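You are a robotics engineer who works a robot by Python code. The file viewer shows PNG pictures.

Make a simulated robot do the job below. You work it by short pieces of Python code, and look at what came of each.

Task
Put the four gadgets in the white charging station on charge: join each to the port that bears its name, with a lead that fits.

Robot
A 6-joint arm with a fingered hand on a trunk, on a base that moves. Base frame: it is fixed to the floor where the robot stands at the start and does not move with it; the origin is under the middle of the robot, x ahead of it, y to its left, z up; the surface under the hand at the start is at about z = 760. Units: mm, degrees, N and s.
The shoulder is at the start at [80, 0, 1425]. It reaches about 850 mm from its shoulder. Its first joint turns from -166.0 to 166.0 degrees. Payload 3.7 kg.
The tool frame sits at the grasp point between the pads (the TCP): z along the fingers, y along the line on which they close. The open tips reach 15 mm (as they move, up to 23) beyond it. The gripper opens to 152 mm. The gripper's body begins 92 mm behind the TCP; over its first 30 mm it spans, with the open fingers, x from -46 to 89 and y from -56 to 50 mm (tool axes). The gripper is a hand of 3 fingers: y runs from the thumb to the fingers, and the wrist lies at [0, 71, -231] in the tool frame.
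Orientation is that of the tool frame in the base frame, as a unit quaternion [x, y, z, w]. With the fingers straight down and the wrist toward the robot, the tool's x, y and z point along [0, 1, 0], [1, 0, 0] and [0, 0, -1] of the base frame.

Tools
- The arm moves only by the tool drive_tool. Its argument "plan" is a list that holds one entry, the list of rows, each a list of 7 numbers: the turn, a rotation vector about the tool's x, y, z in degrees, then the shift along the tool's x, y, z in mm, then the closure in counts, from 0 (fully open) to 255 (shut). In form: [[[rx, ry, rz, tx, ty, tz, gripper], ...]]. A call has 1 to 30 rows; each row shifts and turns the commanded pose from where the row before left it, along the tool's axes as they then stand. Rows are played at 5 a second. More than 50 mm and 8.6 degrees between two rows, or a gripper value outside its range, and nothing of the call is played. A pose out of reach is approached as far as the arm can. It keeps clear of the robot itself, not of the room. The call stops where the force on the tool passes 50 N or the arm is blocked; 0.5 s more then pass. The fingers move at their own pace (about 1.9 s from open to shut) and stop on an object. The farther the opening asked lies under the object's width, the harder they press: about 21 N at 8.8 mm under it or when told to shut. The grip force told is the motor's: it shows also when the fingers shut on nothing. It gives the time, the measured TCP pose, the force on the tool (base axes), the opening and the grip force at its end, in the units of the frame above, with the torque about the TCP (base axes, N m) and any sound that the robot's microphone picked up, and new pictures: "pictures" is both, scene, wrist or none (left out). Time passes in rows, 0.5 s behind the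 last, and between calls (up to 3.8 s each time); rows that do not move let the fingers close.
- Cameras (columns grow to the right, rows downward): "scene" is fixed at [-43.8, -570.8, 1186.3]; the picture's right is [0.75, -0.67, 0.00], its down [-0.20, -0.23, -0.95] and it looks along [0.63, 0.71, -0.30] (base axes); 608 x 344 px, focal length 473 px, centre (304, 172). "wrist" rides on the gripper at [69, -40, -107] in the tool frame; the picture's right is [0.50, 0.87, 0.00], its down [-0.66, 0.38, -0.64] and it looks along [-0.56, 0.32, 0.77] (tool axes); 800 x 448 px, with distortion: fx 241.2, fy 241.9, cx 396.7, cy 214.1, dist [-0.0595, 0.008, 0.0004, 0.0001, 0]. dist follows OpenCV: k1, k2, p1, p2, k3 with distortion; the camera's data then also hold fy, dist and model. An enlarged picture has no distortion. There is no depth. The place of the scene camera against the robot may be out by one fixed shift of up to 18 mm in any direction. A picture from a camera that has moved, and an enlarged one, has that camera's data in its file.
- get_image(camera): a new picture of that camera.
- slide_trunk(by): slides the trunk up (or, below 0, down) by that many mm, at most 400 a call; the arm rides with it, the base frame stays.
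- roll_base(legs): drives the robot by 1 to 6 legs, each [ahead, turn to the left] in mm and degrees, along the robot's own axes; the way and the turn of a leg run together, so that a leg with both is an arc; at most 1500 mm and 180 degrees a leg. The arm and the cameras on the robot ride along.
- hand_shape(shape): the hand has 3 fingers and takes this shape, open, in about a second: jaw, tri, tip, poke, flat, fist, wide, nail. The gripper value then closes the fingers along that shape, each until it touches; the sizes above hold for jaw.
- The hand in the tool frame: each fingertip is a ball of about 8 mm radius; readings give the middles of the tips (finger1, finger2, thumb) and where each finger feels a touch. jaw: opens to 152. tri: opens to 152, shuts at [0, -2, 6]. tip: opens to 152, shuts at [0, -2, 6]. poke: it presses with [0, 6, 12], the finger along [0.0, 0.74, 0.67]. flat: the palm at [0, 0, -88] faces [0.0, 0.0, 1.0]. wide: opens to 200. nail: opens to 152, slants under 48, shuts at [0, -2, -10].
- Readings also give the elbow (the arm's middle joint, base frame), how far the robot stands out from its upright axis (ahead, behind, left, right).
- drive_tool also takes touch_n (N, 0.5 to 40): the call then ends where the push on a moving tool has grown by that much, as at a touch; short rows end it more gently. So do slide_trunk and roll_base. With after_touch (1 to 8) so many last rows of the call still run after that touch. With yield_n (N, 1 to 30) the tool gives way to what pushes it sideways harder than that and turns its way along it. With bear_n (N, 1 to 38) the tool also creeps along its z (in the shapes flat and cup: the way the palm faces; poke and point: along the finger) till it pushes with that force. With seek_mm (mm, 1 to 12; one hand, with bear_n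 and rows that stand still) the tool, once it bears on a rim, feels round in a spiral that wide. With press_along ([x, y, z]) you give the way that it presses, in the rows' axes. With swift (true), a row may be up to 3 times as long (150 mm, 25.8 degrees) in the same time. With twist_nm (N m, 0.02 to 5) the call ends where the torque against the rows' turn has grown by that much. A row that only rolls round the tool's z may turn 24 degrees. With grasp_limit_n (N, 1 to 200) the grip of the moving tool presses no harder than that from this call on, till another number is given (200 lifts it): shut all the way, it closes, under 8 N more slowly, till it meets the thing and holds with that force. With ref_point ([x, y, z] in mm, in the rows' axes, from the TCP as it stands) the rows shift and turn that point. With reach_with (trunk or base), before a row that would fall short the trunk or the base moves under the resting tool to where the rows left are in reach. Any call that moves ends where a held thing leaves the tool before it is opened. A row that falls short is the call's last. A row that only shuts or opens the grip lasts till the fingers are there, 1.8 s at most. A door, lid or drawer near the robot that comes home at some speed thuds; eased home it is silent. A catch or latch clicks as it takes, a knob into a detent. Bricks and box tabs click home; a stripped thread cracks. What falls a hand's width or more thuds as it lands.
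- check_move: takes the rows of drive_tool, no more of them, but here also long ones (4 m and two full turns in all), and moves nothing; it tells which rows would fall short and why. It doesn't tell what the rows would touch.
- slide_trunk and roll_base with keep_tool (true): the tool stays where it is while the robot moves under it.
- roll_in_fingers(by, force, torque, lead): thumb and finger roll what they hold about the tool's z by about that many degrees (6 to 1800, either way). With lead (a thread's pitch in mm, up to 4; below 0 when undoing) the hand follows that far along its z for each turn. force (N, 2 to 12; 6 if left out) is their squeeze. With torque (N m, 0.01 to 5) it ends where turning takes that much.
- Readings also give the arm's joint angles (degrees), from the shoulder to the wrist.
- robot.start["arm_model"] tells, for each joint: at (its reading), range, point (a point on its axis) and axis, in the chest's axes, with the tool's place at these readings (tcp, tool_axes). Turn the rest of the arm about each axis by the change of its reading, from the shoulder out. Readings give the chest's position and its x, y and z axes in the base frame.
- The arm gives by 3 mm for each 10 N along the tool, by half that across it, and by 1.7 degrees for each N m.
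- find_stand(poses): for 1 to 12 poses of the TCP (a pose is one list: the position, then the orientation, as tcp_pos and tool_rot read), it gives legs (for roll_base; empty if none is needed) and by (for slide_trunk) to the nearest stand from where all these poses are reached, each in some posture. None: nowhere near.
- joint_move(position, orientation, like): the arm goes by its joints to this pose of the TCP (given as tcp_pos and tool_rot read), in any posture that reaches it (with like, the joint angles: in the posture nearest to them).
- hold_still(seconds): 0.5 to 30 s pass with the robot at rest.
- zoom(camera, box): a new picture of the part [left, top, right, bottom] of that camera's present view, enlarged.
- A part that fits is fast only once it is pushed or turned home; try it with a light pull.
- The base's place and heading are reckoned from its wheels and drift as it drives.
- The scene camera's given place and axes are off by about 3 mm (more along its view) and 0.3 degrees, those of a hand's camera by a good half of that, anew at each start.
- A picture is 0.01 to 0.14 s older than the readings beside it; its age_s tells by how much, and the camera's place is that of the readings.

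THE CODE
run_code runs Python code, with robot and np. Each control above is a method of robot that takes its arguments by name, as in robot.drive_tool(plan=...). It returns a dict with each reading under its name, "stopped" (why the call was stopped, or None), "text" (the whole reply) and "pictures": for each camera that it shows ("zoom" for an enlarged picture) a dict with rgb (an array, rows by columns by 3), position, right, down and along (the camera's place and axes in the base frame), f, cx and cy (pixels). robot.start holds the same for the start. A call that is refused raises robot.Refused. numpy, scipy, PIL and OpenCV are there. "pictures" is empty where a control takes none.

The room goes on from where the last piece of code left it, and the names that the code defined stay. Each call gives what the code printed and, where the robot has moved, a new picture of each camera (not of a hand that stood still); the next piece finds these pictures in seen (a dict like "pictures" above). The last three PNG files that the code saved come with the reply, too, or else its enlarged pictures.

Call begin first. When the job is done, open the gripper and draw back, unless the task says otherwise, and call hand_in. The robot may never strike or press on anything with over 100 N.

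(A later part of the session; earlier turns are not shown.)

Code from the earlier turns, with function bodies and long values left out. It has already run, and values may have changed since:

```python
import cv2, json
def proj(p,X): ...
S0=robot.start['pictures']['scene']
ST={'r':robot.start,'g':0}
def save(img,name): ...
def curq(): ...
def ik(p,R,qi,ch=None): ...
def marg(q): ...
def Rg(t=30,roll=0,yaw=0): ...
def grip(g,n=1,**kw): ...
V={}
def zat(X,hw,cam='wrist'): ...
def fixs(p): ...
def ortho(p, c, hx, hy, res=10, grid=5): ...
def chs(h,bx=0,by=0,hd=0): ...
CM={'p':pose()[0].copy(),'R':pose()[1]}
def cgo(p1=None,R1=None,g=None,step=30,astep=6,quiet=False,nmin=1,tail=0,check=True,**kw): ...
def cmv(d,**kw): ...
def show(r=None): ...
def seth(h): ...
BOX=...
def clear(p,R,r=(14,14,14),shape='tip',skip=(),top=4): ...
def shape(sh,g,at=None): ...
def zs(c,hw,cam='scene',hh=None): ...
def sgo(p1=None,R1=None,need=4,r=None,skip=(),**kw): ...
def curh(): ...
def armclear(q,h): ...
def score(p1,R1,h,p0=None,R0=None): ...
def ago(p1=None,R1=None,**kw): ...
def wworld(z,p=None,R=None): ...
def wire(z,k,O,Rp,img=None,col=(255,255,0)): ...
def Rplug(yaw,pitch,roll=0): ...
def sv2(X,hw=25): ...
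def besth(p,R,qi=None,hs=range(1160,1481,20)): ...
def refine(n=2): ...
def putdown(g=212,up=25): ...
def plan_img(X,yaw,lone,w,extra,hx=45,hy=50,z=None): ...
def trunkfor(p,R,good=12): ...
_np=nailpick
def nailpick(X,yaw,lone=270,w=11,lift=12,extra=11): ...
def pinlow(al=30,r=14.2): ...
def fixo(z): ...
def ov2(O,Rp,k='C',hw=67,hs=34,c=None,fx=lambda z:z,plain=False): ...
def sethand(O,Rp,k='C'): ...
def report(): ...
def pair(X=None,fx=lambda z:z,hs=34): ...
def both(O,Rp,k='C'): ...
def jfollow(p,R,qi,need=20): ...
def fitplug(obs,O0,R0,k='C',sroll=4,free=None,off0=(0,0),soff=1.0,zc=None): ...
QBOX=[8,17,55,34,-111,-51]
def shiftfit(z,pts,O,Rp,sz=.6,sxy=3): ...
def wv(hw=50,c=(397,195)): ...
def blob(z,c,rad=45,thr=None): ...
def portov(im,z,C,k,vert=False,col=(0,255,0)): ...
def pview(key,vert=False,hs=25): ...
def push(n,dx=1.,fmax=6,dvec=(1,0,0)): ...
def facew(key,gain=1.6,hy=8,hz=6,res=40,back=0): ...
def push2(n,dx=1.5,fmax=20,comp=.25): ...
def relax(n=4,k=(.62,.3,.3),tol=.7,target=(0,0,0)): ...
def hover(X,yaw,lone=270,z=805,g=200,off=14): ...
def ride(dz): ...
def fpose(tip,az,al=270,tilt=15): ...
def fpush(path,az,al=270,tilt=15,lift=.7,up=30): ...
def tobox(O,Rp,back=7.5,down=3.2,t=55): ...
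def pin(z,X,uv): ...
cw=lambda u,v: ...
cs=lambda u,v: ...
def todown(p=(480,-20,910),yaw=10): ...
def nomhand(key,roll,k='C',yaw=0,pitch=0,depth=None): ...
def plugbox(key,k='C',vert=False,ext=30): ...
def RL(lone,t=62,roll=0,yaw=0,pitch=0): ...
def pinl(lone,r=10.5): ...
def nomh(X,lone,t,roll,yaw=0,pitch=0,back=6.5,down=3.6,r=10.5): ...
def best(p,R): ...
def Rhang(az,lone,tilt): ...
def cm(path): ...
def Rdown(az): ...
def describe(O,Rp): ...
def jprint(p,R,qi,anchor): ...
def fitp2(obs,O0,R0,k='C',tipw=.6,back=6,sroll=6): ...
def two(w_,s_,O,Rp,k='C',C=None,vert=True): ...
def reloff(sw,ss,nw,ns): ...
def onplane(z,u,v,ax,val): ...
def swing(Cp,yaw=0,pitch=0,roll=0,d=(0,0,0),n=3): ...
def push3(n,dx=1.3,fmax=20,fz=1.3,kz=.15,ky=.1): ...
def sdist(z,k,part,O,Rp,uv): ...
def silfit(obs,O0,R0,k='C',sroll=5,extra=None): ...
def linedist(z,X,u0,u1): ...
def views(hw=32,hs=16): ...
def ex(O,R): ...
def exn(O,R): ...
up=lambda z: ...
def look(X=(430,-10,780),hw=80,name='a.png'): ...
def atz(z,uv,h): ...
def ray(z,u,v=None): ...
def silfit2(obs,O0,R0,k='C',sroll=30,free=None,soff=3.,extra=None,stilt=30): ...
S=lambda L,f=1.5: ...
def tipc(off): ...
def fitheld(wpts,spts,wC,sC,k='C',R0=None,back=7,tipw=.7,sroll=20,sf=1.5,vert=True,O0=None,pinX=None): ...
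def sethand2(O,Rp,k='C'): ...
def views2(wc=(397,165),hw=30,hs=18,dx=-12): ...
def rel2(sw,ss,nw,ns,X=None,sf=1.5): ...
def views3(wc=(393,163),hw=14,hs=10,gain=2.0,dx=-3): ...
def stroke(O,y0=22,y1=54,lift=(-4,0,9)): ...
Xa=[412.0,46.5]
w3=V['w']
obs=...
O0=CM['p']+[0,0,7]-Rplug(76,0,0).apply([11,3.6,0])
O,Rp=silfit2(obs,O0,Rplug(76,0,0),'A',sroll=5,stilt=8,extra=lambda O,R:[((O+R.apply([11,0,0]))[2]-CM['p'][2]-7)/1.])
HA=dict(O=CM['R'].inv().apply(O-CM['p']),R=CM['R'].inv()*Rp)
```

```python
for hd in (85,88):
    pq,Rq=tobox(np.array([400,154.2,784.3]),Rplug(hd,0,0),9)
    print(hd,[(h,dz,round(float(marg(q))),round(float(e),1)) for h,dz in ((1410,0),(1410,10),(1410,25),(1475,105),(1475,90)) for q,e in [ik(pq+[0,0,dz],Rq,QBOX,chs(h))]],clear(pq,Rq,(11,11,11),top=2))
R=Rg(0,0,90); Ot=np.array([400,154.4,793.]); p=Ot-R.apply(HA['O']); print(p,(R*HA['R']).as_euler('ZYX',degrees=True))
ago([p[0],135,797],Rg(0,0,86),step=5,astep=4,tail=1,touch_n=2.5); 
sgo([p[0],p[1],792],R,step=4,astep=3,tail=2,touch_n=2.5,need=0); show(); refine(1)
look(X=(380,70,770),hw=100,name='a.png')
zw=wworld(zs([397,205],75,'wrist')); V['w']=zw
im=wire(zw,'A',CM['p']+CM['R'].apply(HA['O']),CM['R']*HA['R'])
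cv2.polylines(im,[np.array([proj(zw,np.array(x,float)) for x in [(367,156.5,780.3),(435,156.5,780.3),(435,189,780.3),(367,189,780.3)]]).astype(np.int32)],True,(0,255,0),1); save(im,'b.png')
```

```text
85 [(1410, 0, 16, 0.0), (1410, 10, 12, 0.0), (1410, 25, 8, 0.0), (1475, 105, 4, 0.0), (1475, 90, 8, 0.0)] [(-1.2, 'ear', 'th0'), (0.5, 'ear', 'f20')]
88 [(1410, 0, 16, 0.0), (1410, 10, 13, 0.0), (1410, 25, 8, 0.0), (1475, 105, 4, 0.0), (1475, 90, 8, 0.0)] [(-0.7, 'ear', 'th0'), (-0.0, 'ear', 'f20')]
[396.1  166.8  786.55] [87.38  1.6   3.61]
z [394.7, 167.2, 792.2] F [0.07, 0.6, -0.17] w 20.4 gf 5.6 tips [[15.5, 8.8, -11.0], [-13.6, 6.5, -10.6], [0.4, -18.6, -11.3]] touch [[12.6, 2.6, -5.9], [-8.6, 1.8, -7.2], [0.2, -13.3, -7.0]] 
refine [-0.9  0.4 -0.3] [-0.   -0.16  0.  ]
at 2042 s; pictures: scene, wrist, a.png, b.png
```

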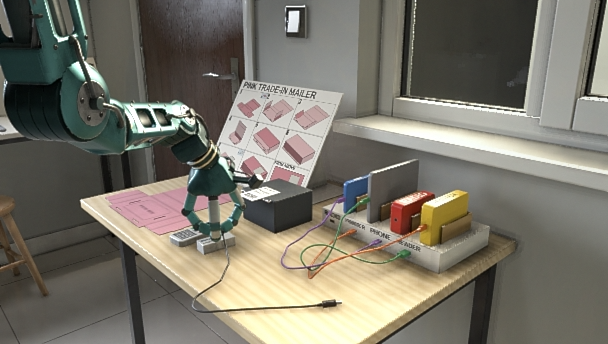

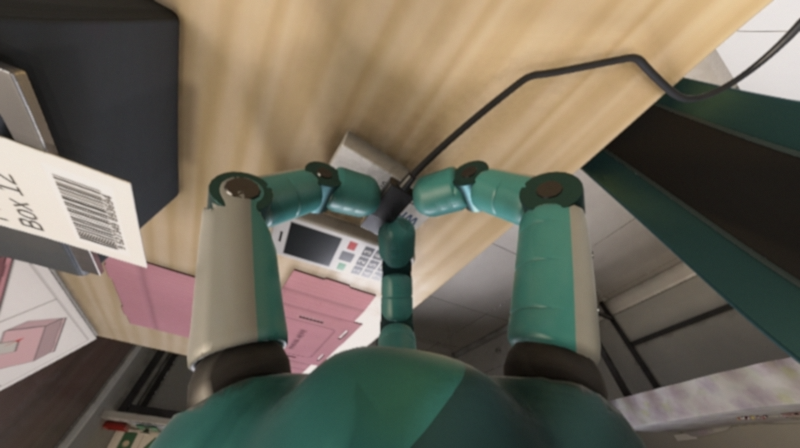

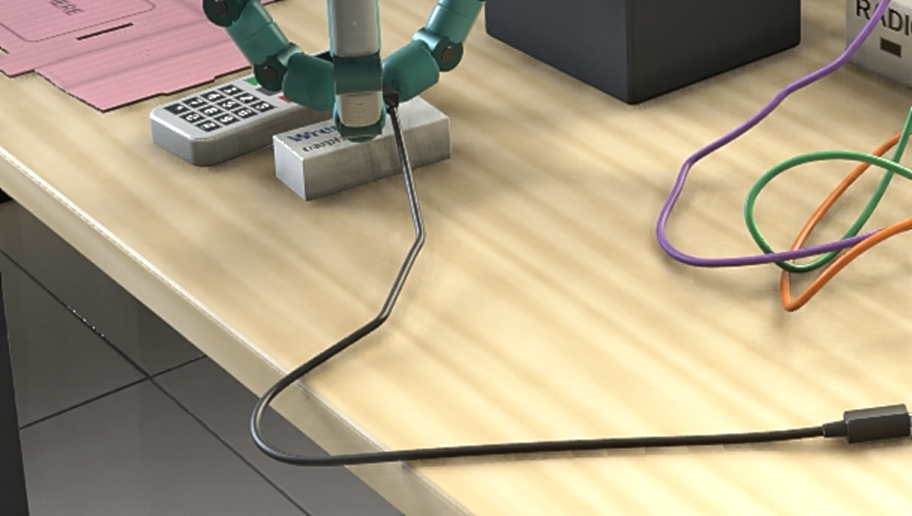

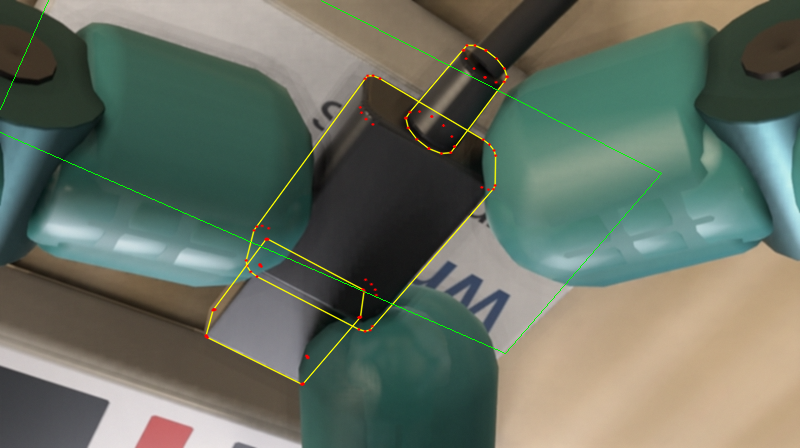

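```python
zw2=wworld(zs([385,200],125,'wrist')); z2=fixs(zs(proj(fixs(S0),[400,170,778]),32))
save(np.hstack([ortho(zw2,[401,170,780.3],50,35,res=9),ortho(z2,[401,170,780.3],50,35,res=9)]),'a.png'); save(zw2['rgb'],'b.png')
```

```text
at 2042 s; pictures: a.png, b.png
```

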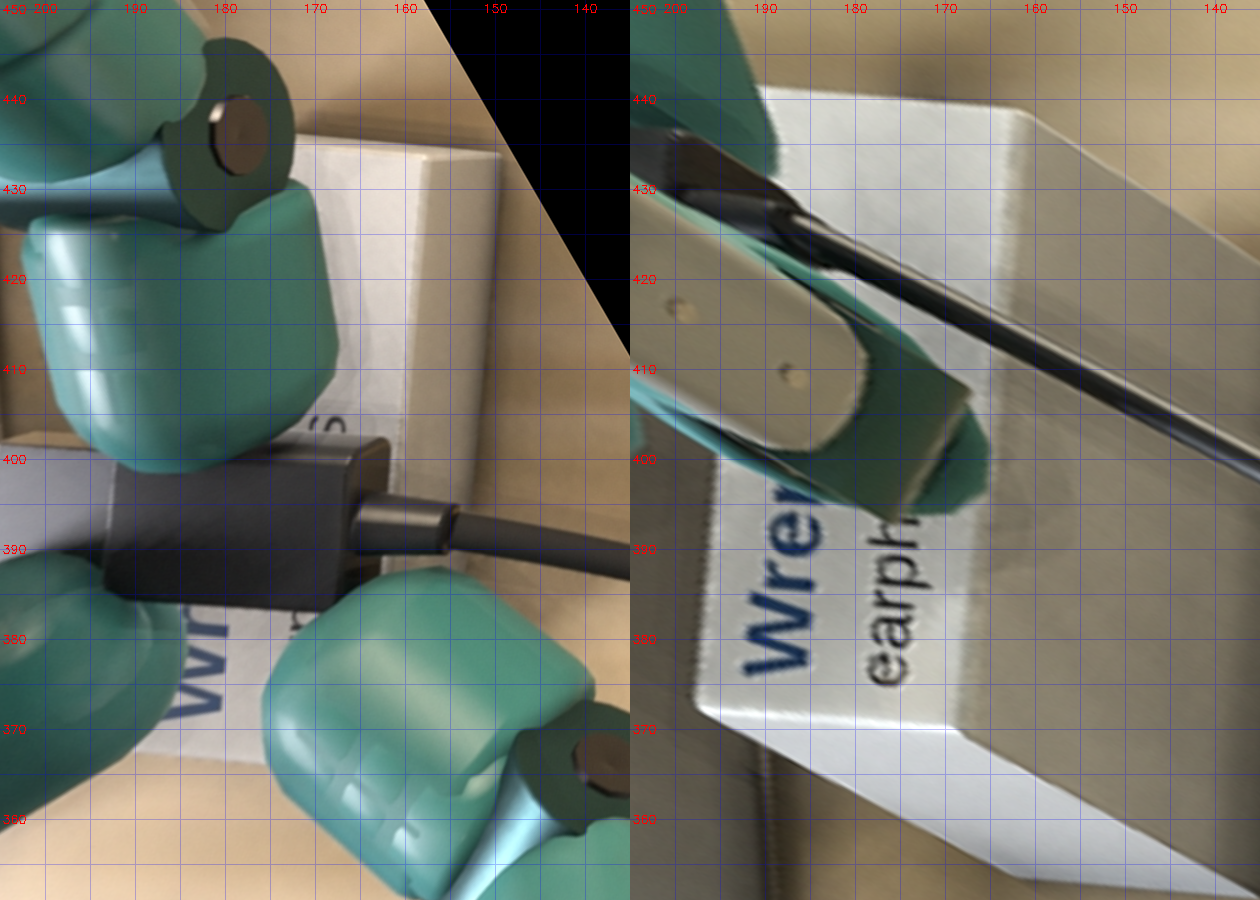

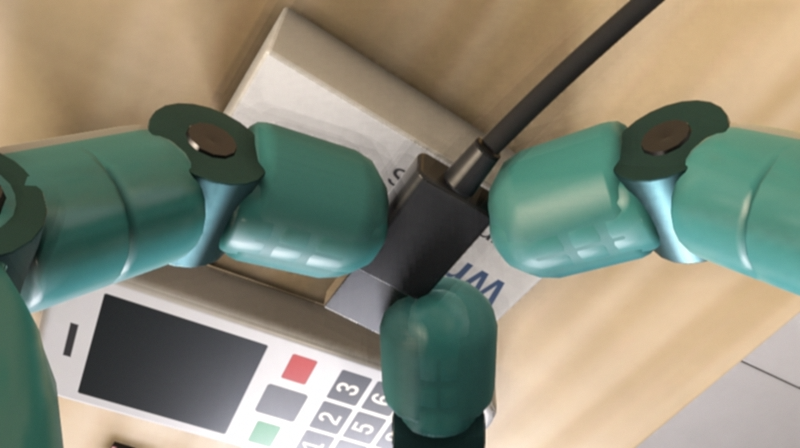

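```python
R=Rg(0,0,87.6); Ot=np.array([400,158.0,793.]); p=Ot-R.apply(HA['O'])
sgo([p[0],p[1]+1.0,788],R,step=2,astep=2,tail=1,touch_n=2,need=0)
sgo([p[0],p[1],785],R,step=1,tail=1,touch_n=1.5,need=-9); refine(1)
r=cmv([0,0,-9],step=.8,touch_n=1.2,quiet=True); show()
zw=wworld(zs([397,200],75,'wrist')); save(ortho(zw,[401,165,781.5],35,35,res=12),'a.png'); save(zw['rgb'],'b.png')
```

```text
refine [1.51 0.62 0.47] [ 0.02 -0.3   0.29]
z [398.5, 172.1, 777.3] F [-0.7, -0.2, -0.4] w 20.4 gf 4.3 tips [[15.5, 8.8, -11.0], [-13.6, 6.5, -10.6], [0.4, -18.6, -11.3]] touch [[12.1, 4.1, -5.8], [-8.9, 2.0, -7.0], [0.5, -12.6, -8.7]] stopped in row 12: the force on the tool changed by as much as was asked; the commanded pose now lies on the row's line, as far along as the tool got
at 2048 s; pictures: scene, wrist, a.png, b.png
```

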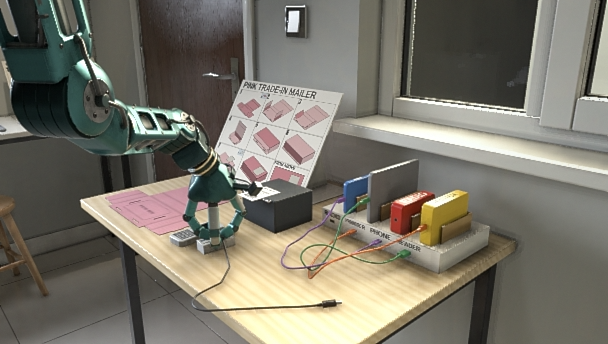

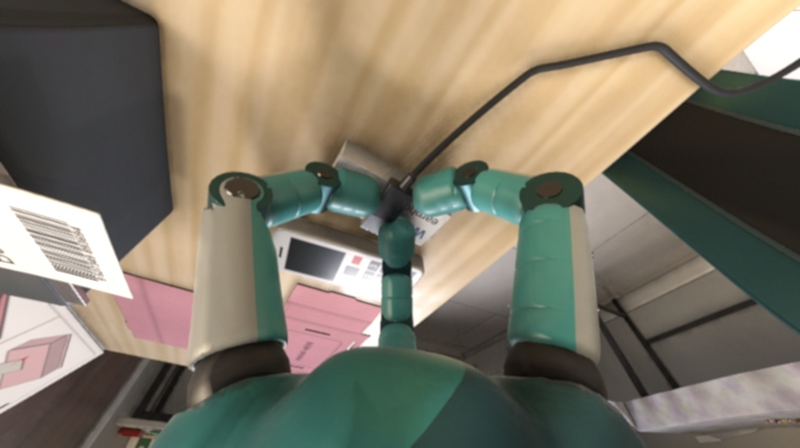

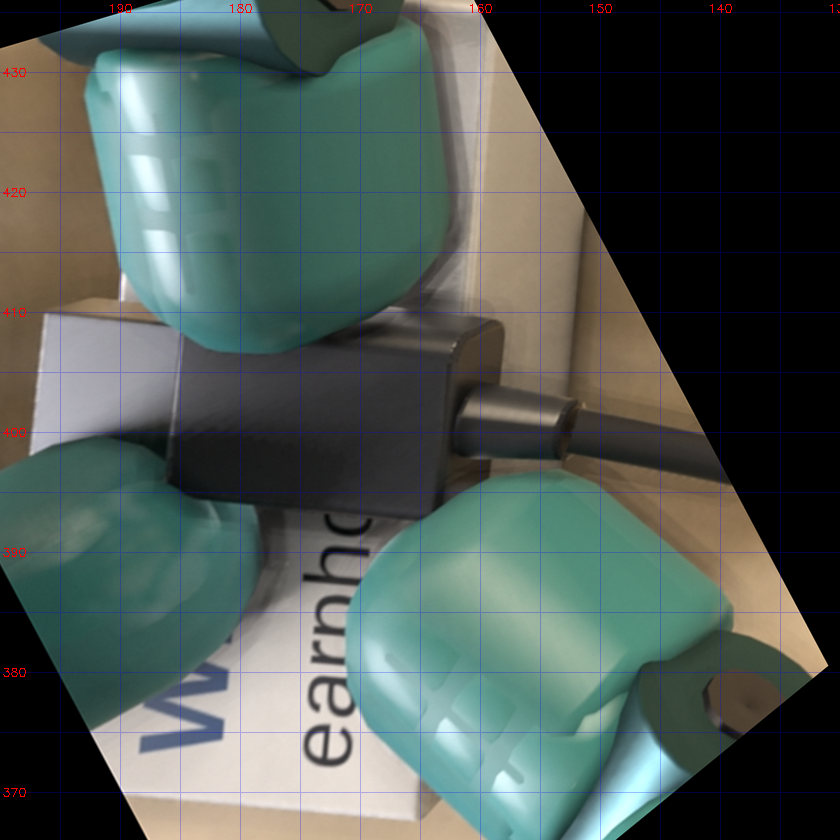

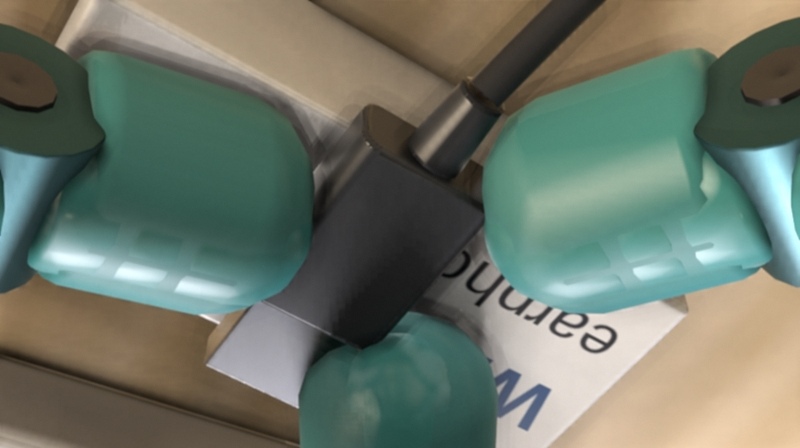

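```python
p0=CM['p'].copy()
cgo(p0+[0,0,5],step=2,quiet=True); cgo(p0+[2,8,5],step=2,quiet=True,tail=1); cgo(p0+[0,0.3,5],step=2,quiet=True,tail=1)
r=cmv([0,0,-7],step=.7,touch_n=1.2,quiet=True); show()
ims=[]
for g in (226,219,212):
    grip(g,2,grasp_limit_n=200 if g<226 else 5); ims.append(zs([397,200],75,'wrist')['rgb'][:,150:650]); show()
save(np.hstack(ims),'a.png')
```

```text
z [399.4, 171.0, 776.2] F [-0.4, 0.1, 1.2] w 20.5 gf 5.4 tips [[15.5, 8.8, -11.0], [-13.6, 6.5, -10.6], [0.4, -18.6, -11.3]] touch [[13.2, 2.9, -6.1], [-8.9, 1.4, -6.4], [0.2, -13.5, -9.0]] stopped in row 9: the force on the tool changed by as much as was asked; the commanded pose now lies on the row's line, as far along as the tool got
z [398.1, 171.6, 777.5] F [-0.32, -0.17, 0.25] w 20.5 gf 5.3 tips [[15.5, 8.8, -11.0], [-13.6, 6.5, -10.6], [0.4, -18.6, -11.3]] touch [[13.2, 3.1, -5.9], [-8.7, 2.0, -7.9], [0.2, -13.2, -8.8]] 
z [398.1, 171.7, 777.7] F [-0.09, -0.1, 0.92] w 22.0 gf 0.2 tips [[17.4, 10.0, -11.1], [-12.5, 8.2, -10.8], [0.0, -20.1, -10.3]] touch [[12.8, 2.6, -8.5], [-10.1, 1.8, -8.9], [-0.5, -13.8, -6.9]] 
z [398.0, 171.6, 777.7] F [0.12, -0.04, 0.57] w 24.9 gf 0.2 tips [[17.4, 10.0, -11.1], [-16.8, 10.2, -9.6], [0.4, -20.9, -9.6]] touch [None, [-17.0, 10.4, -1.3], None]
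at 2057 s; pictures: scene, wrist, a.png
```

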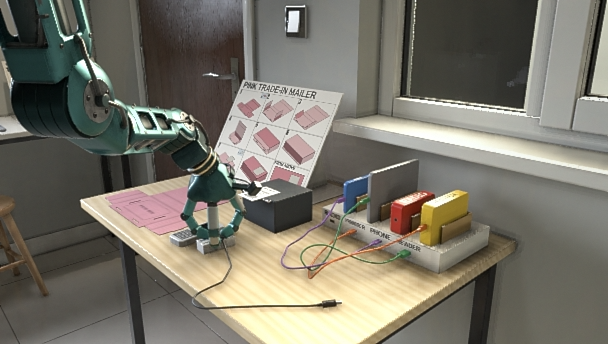

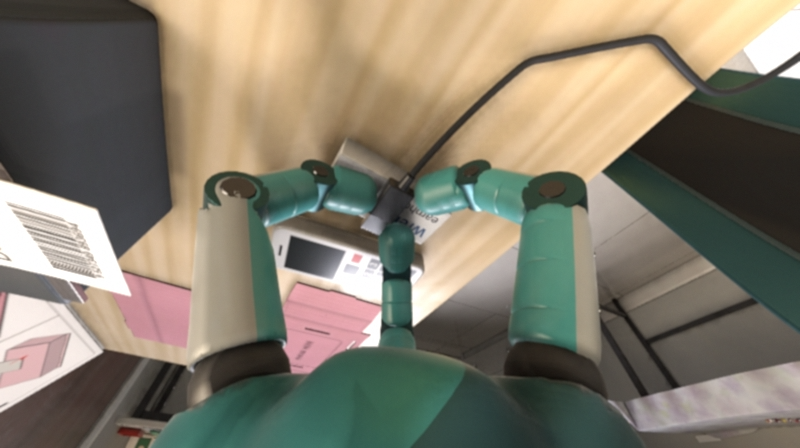

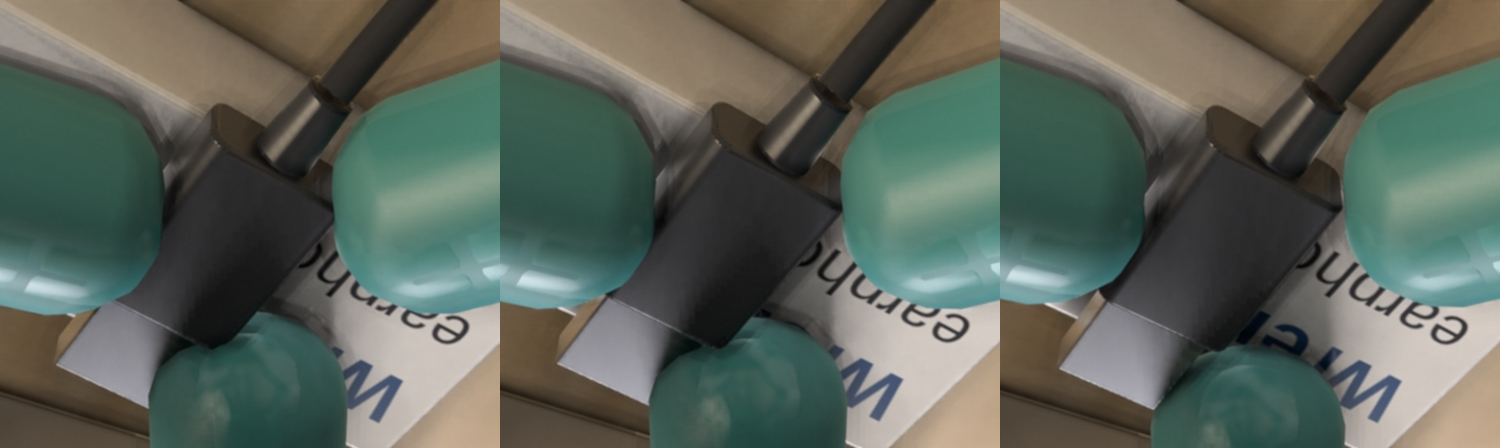

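```python
cmv([0,0,.8],quiet=True); grip(200,3); cmv([0,0,30],step=4,quiet=True,tail=2); show(); refine(1)
V['w']=wworld(zat([401,165,784],55)); save(V['w']['rgb'],'a.png'); look(X=(401,165,784),hw=22,name='b.png')
```

```text
z [396.8, 170.1, 806.2] F [-0.73, -0.09, -0.1] w 32.0 gf 0.1 tips [[20.2, 11.8, -9.8], [-21.3, 11.9, -8.9], [1.0, -24.3, -10.5]] touch None 
refine [-2.4   0.27  0.57] [-0.05  0.   -0.  ]
at 2061 s; pictures: scene, wrist, a.png, b.png
```

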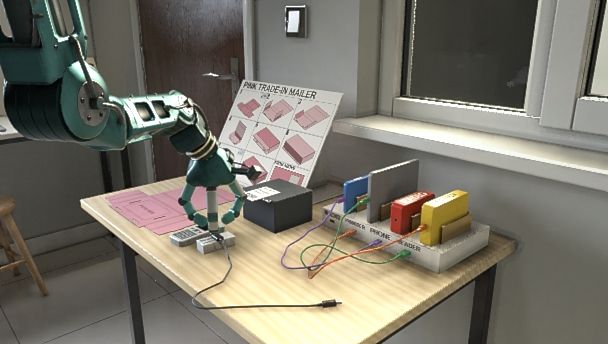

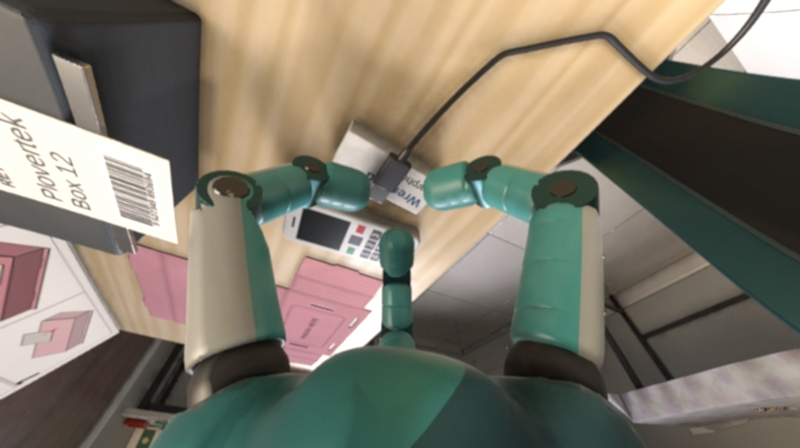

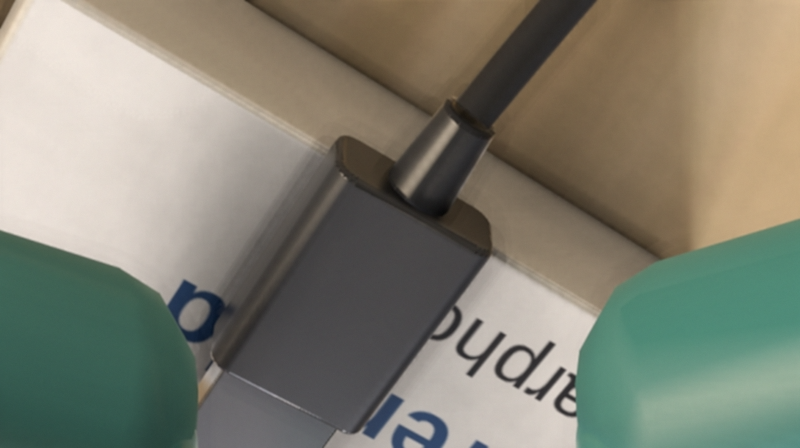

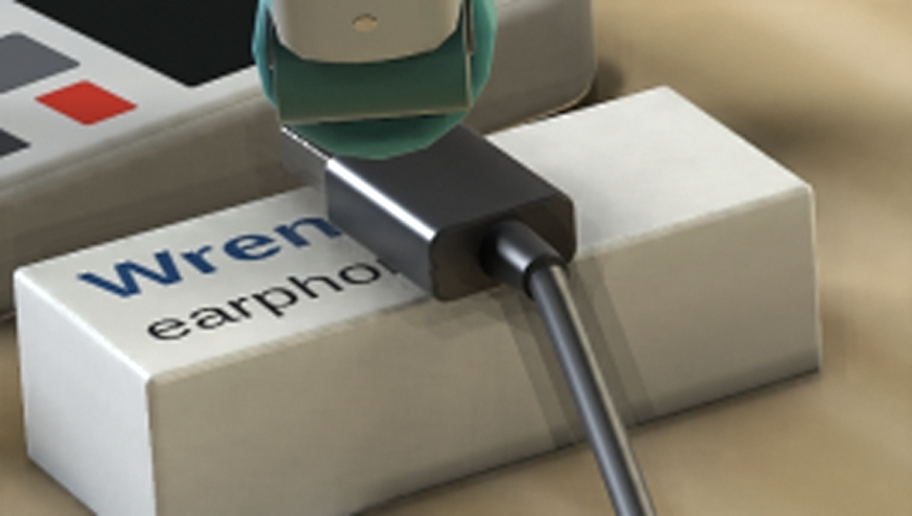

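```python
w3,s3=V['w'],V['os']
obs=[(w3,0,uv) for uv in [(213,352),(270,255),(332,148),(345,136),(380,153),(470,205),(492,240),(440,322),(362,425)]]+[(w3,2,uv) for uv in [(447,100),(495,135),(395,160),(465,185)]]
obs+=[(s3,0,uv) for uv in S([(327,170),(328,222),(380,262),(437,298),(480,291),(577,240),(573,203),(520,163),(470,128)])]
O,Rp=silfit2(obs,np.array([400,158,784.3]),Rplug(85,0,0),'A',sroll=.5,stilt=8,free=s3,soff=5,extra=lambda O,R:[(O[2]-784.2)/.2,R.apply([1,0,0])[2]/.005])
print(Rp.as_euler('ZYX',degrees=True)); two(w3,V['os2'],O,Rp,'A')
print('edge',atz(w3,(325,148),780.2).round(1),atz(w3,(500,257),780.2).round(1),atz(w3,(100,20),780.2).round(1))
Ob,Rb=O,Rp; SOFF=np.array(V['os2']['position'])-np.array(s3['position']); print(SOFF)
BOX['ear']=([367,160,760],[435,190,780.3])
pq,Rq=tobox(O,Rp,9); print(pq,clear(pq,Rq,(11,11,11)),clear(pq,Rq,(16,16,16)))
```

```text
res [-0.23 -0.46  0.04 -0.09 -0.02 -0.03  0.02 -0.19 -0.29 -0.02  0.03  0.49  0.21 -0.45 -0.02  0.22 -0.12 -0.34  0.03 -0.14 -0.22 -0.13  0.01  0.01] off [1.91 2.86]
O [400.6 159.4 784.1] axis [ 0.07  1.   -0.01] wide az 176.2
[86.2   0.27  0.36]
edge [408.5 160.9 780.2] [390.4 162.9 780.2] [429.2 159.5 780.2]
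[-2.    0.65 -2.72]
[400.01 149.51 788.31] [(-1.7, 'ear', 'th0'), (-0.4, 'ear', 'f20'), (3.9, 'ear', 'f10'), (10.7, 'table', 'f20')] [(-0.5, 'ear', 'th0'), (1.3, 'ear', 'f20'), (8.0, 'ear', 'f10'), (8.6, 'table', 'f20')]
at 2061 s; pictures: a.png
```

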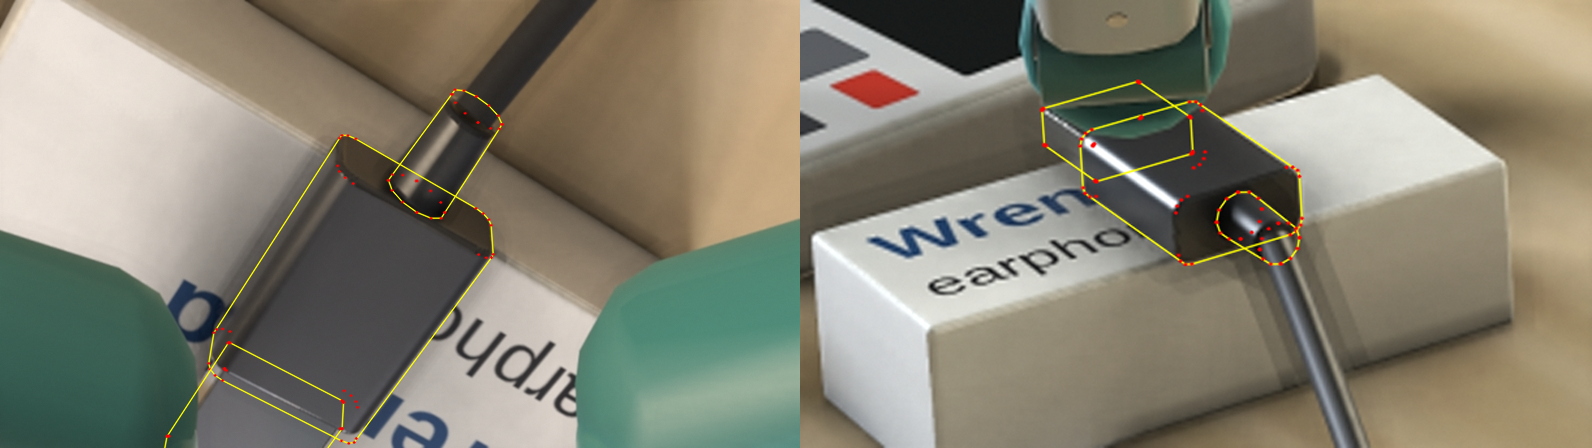

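```python
pq,Rq=tobox(Ob,Rb,8.3)
ago([402,140,870],step=15); shape('tip',226); ride(1475-curh()); print(CM['p'],curq())
jprint(pq+[0,0,92],Rq,QBOX,np.array([0,0,0.]))
```

```text
[404.  140.2 905.7] [ -29.7   -1.7  100.6  -21.9  -65.  -145.1]
goal [   3.   17.   55.   28. -108.  -46.] 4.573235811204792e-13
[402. 139. 906.] z [ 0. -0. -1.] gap [0.53 0.85 0.  ] lead 1001 [(82.1, 'label', 'th1')]
[386. 150. 884.] z [-0.15  0.17 -0.97] gap [0.73 0.68 0.01] lead 976 [(78.1, 'label', 'th1')]
[375. 161. 872.] z [-0.24  0.35 -0.91] gap [ 0.89  0.45 -0.06] lead 962 [(72.1, 'ear', 'th0')]
[370. 170. 867.] z [-0.26  0.51 -0.82] gap [ 0.96  0.19 -0.19] lead 958 [(66.1, 'ear', 'th0')]
[373. 176. 867.] z [-0.23  0.64 -0.73] gap [ 0.93 -0.07 -0.35] lead 960 [(64.2, 'ear', 'th1')]
[379. 177. 869.] z [-0.16  0.74 -0.66] gap [ 0.8  -0.3  -0.53] lead 964 [(64.0, 'ear', 'th1')]
[387. 172. 872.] z [-0.08  0.79 -0.61] gap [ 0.57 -0.46 -0.68] lead 970 [(62.8, 'label', 'f22')]
[395. 163. 876.] z [-0.    0.81 -0.58] gap [ 0.27 -0.56 -0.78] lead 975 [(62.6, 'label', 'f21')]
[400. 150. 880.] z [ 0.05  0.81 -0.58] gap [-0.04 -0.58 -0.82] lead 979 [(69.0, 'label', 'f21')]
at 2068 s; pictures: scene, wrist
```

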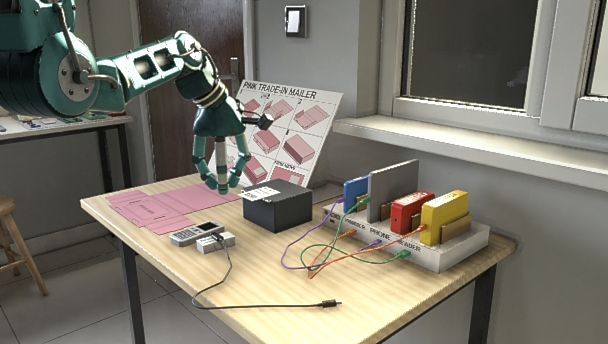

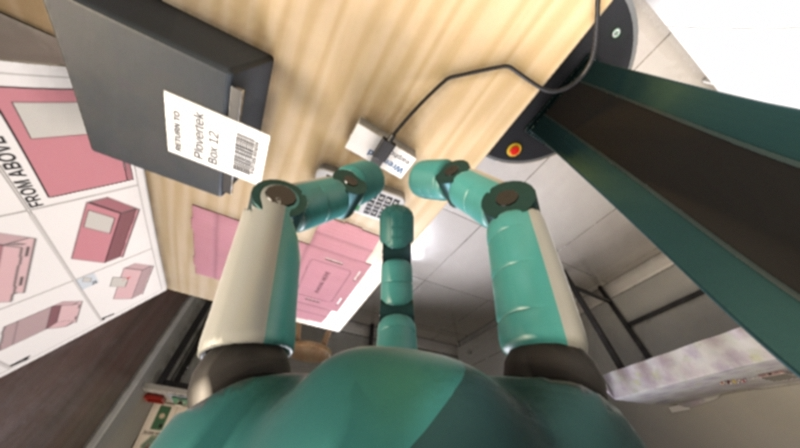

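```python
jfollow(pq+[0,0,92],Rq,QBOX,need=30); ride(-65)
sgo(pq+[0,-1.5,11],Rq,step=3,tail=2,touch_n=1.5,need=-1); show(); refine(1)
def fxo(z):
    q=dict(z); q['position']=np.array(z['position'])+SOFF; return q
ov2(Ob,Rb,'A',hw=60,hs=36,fx=fxo)
```

```text
jpath [   3.   17.   55.   28. -108.  -46.] (((56.7, 'label', 'f21'), 181, [393.0, 167.0, 874.0]), 166, 866.0)
q [   3.2   16.8   55.4   28.  -108.6  -46.1] miss [-2.2  0.7  1. ] []
z [400.2, 146.2, 799.3] F [0.02, -0.32, 0.02] w 18.6 gf 0.1 tips [[15.1, 9.6, 5.7], [-13.2, 8.3, 6.1], [-1.0, -17.1, 5.9]] touch None 
refine [ 0.41 -2.64 -0.24] [-0.02  0.27 -0.5 ]
at 2080 s; pictures: scene, wrist, a.png, b.png
```

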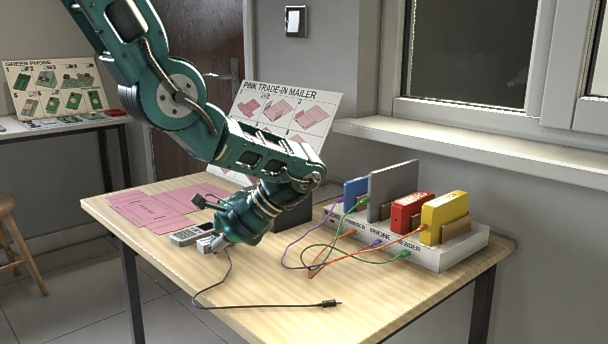

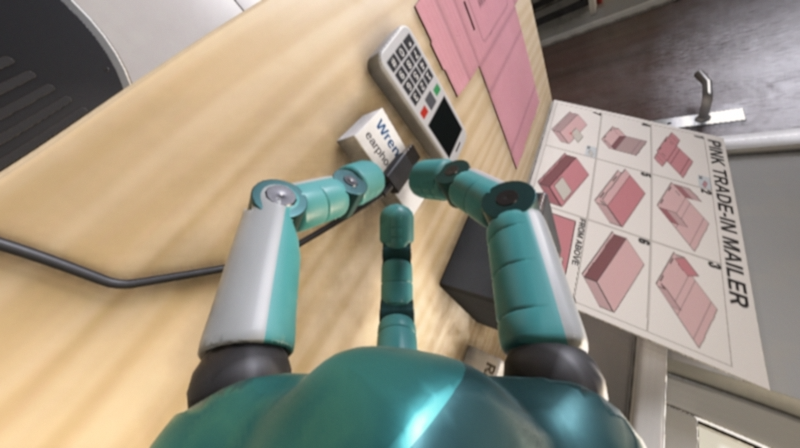

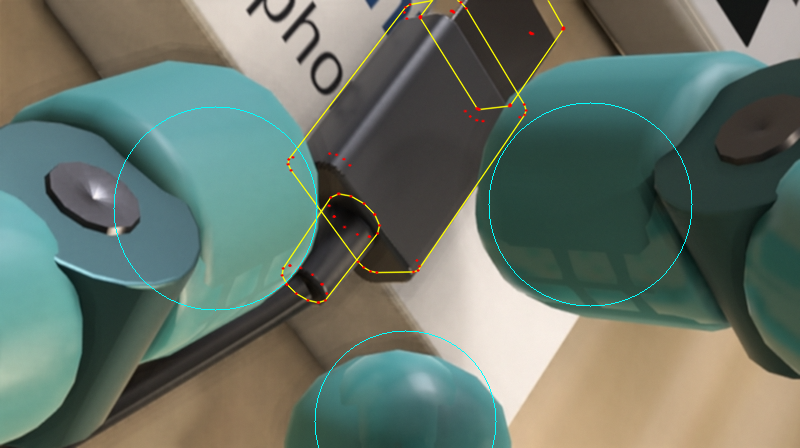

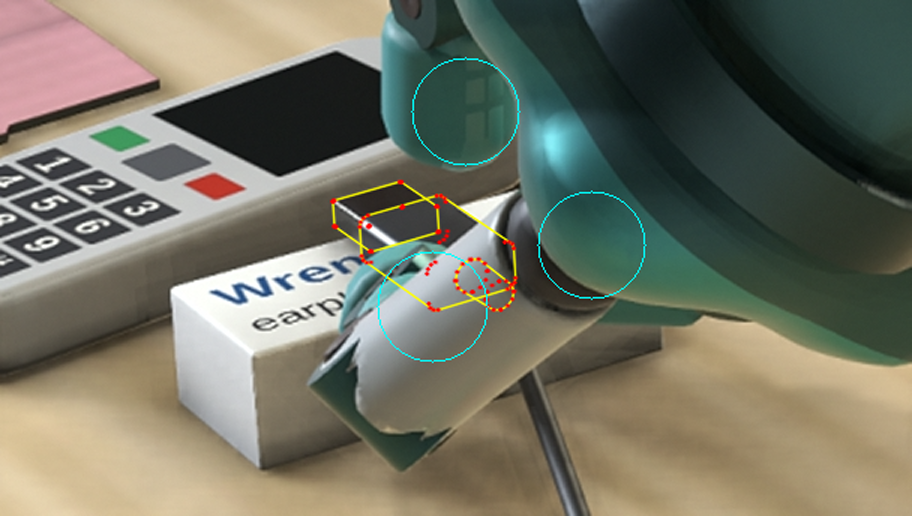

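```python
w3=V['w']
obs=[(w3,0,uv) for uv in [(400,22),(350,88),(312,138),(365,278),(385,282),(410,279),(445,228),(474,186)]]
O,Rp=silfit2(obs,Ob,Rb,'A',sroll=.3,stilt=1.0,extra=lambda O,R:[(O[2]-784.1)/.5])
print(O-Ob)
pq,Rq=tobox(O,Rp,8.3)
r=sgo(pq+[0,-1.5,3],Rq,step=1,tail=1,touch_n=1.0,need=-3); show()
r=sgo(pq,Rq,step=.8,tail=2,touch_n=1.0,need=-3); show(); refine(1)
ov2(O,Rp,'A',hw=60,hs=36,fx=fxo); print(CM['p']-pq)
```

```text
res [-0.12 -0.19 -0.23 -0.05  0.13 -0.09 -0.3  -0.29  0.01] off [0. 0.]
O [401.4 159.1 783.3] axis [ 0.07  1.   -0.01] wide az 175.8
[ 0.8  -0.36 -0.83]
z [401.3, 149.0, 790.8] F [-0.4, 0.2, -0.1] w 18.6 gf 0.0 tips [[15.1, 9.6, 5.7], [-13.2, 8.3, 6.1], [-1.0, -17.1, 5.9]] touch None 
z [400.5, 150.6, 786.9] F [-0.07, 0.13, 0.07] w 18.6 gf 0.0 tips [[15.1, 9.6, 5.7], [-13.2, 8.3, 6.1], [-1.0, -17.1, 5.9]] touch None 
refine [-0.   -0.02 -0.64] [ 0.08 -0.19 -0.01]
[-0.   -0.02 -0.64]
at 2085 s; pictures: scene, wrist, a.png, b.png
```

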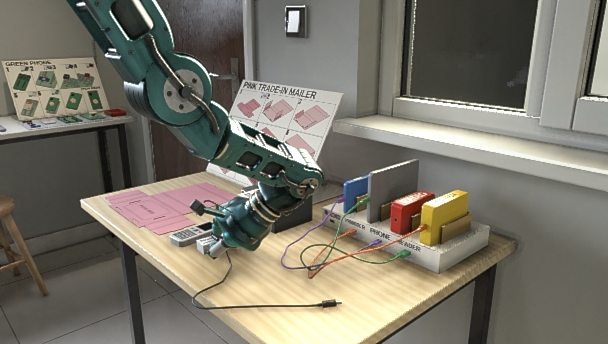

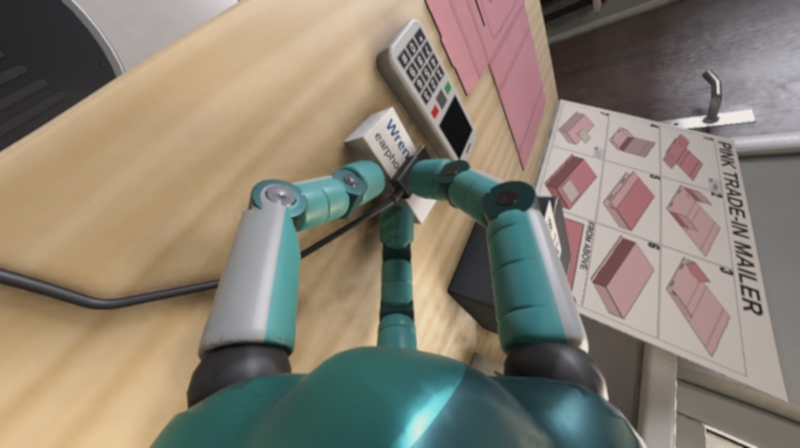

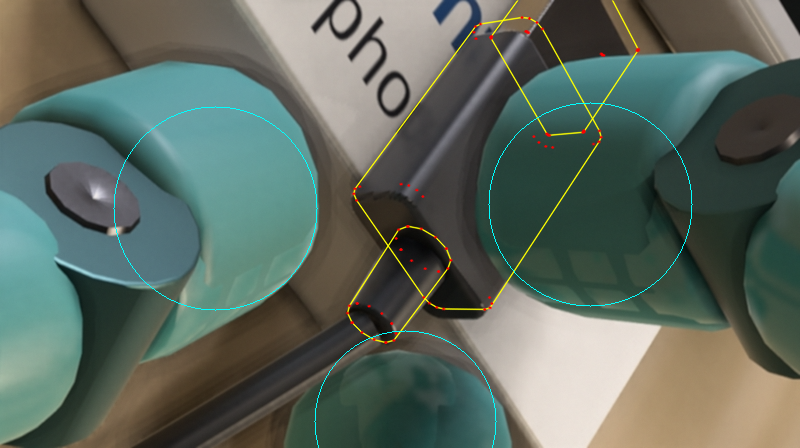

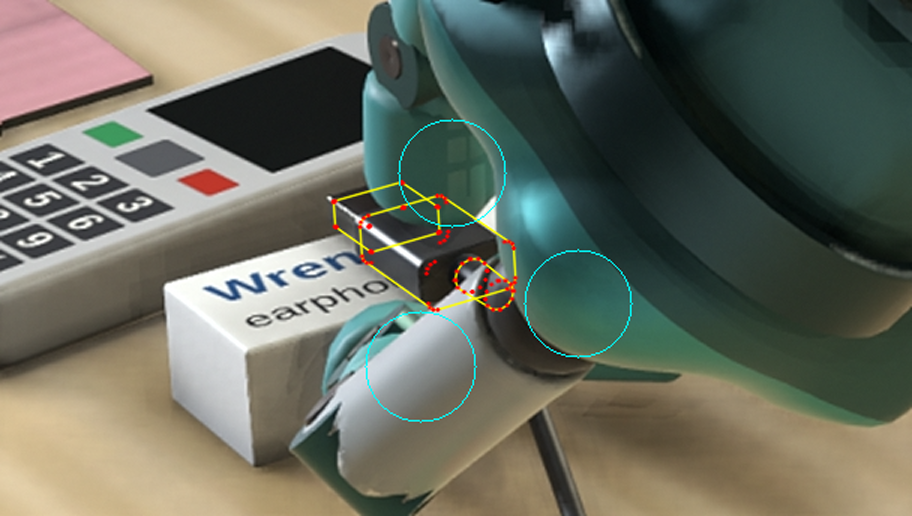

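```python
cmv([0.3,0.3,0.3],quiet=True)
ims=[]
for g in (236,242,247):
    grip(g,3,grasp_limit_n=3); show(); ims.append(zs([397,185],60,'wrist')['rgb'][:,200:700])
save(np.hstack(ims),'c.png')
T=np.array([CM['p']+CM['R'].apply(t) for t in ST['r']['fingertips']]); print(Rp.inv().apply(T-O).round(1))
print([None if t is None else Rp.inv().apply(CM['p']+CM['R'].apply(t)-O).round(1) for t in ST['r'].get('touch',[])])
look(X=(401,160,784),hw=26,name='b.png')
```

```text
z [401.0, 151.2, 787.2] F [0.05, -0.19, 0.68] w 11.6 gf 1.2 tips [[11.4, 6.0, 5.3], [-9.0, 5.6, 4.8], [0.3, -11.7, 4.8]] touch [[7.0, 4.4, 10.7], [-3.8, 6.5, 10.8], [3.4, -6.6, 9.3]] 
z [400.9, 151.3, 787.2] F [-0.17, -0.25, 2.18] w 10.9 gf 3.3 tips [[10.9, 5.5, 6.4], [-9.0, 5.6, 4.8], [0.4, -10.8, 4.7]] touch [[7.5, 4.5, 12.6], [-4.1, 5.0, 9.7], [1.6, -4.5, 6.2]] 
z [400.9, 151.2, 787.2] F [0.14, -0.42, 2.2] w 10.8 gf 3.2 tips [[10.9, 5.5, 6.4], [-9.0, 5.6, 4.8], [0.4, -10.8, 4.7]] touch [[6.6, 5.2, 11.8], [-4.4, 4.9, 10.1], [0.7, -5.4, 6.5]] 
[[ 3.3  0.4 10.2]
 [-7.9 -9.7 -3. ]
 [-8.   9.3 -3. ]]
[array([ 5.5, -1.5,  3.9]), array([-1.4, -6.7, -3. ]), array([-4.8,  4.7, -1.6])]
at 2089 s; pictures: scene, wrist, c.png, b.png
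```

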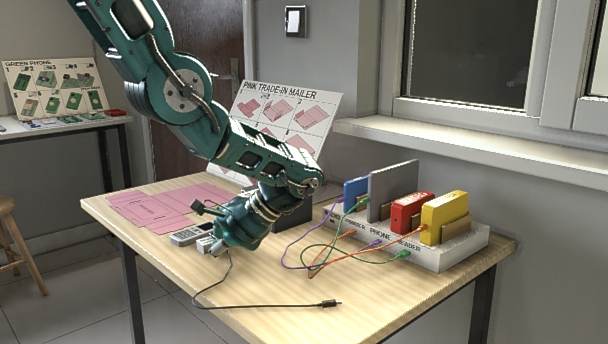

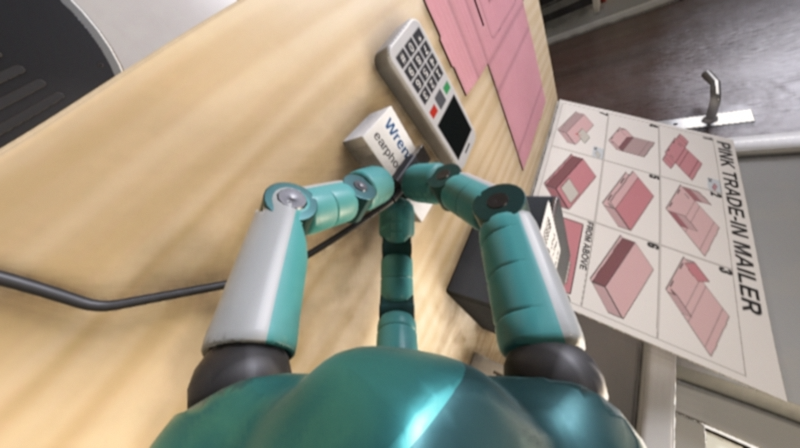

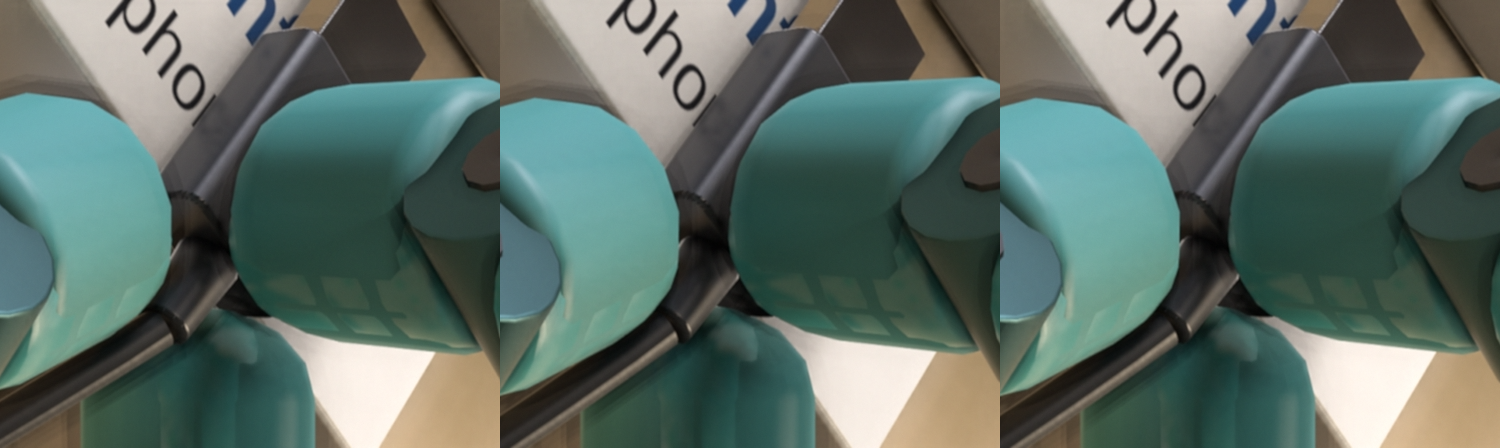

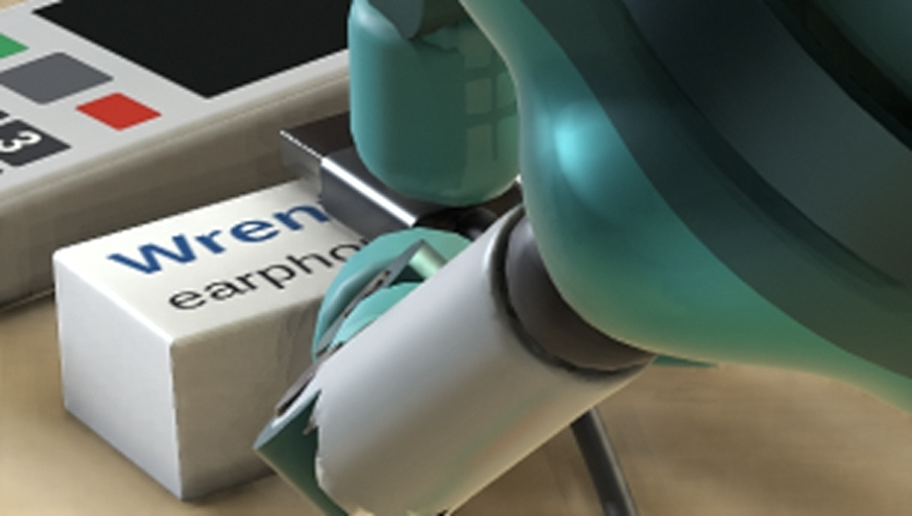

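```python
ims=[]
for i in range(3):
    cmv([0,0,1.5],step=.75,tail=2,quiet=True); show(); ims.append(zs([405,175],60,'wrist')['rgb'][:,150:650])
save(np.hstack(ims),'c.png')
T=np.array([CM['p']+CM['R'].apply(t) for t in ST['r']['fingertips']])
look(X=(401,160,786),hw=26,name='b.png')
```

```text
z [400.1, 150.1, 788.9] F [-0.29, -0.12, 0.36] w 10.8 gf 3.3 tips [[10.3, 6.3, 4.7], [-9.0, 5.6, 4.8], [0.4, -10.8, 4.7]] touch [[4.3, 2.9, 9.1], [-3.2, 3.5, 8.6], [1.4, -5.2, 8.0]] 
z [401.8, 151.9, 791.1] F [-0.01, -0.28, 0.78] w 10.4 gf 3.1 tips [[10.3, 6.3, 4.7], [-9.0, 5.6, 4.8], [0.4, -10.8, 4.7]] touch [[4.7, 3.2, 9.1], [-4.0, 2.6, 8.1], [1.1, -5.9, 7.9]] 
z [401.7, 152.3, 790.7] F [0.46, -0.28, 0.13] w 10.4 gf 3.1 tips [[10.3, 6.3, 4.7], [-9.0, 5.6, 4.8], [0.4, -10.8, 4.7]] touch [[4.8, 2.1, 10.3], [-3.7, 3.2, 8.0], [1.0, -6.2, 8.1]]
at 2092 s; pictures: scene, wrist, c.png, b.png
```

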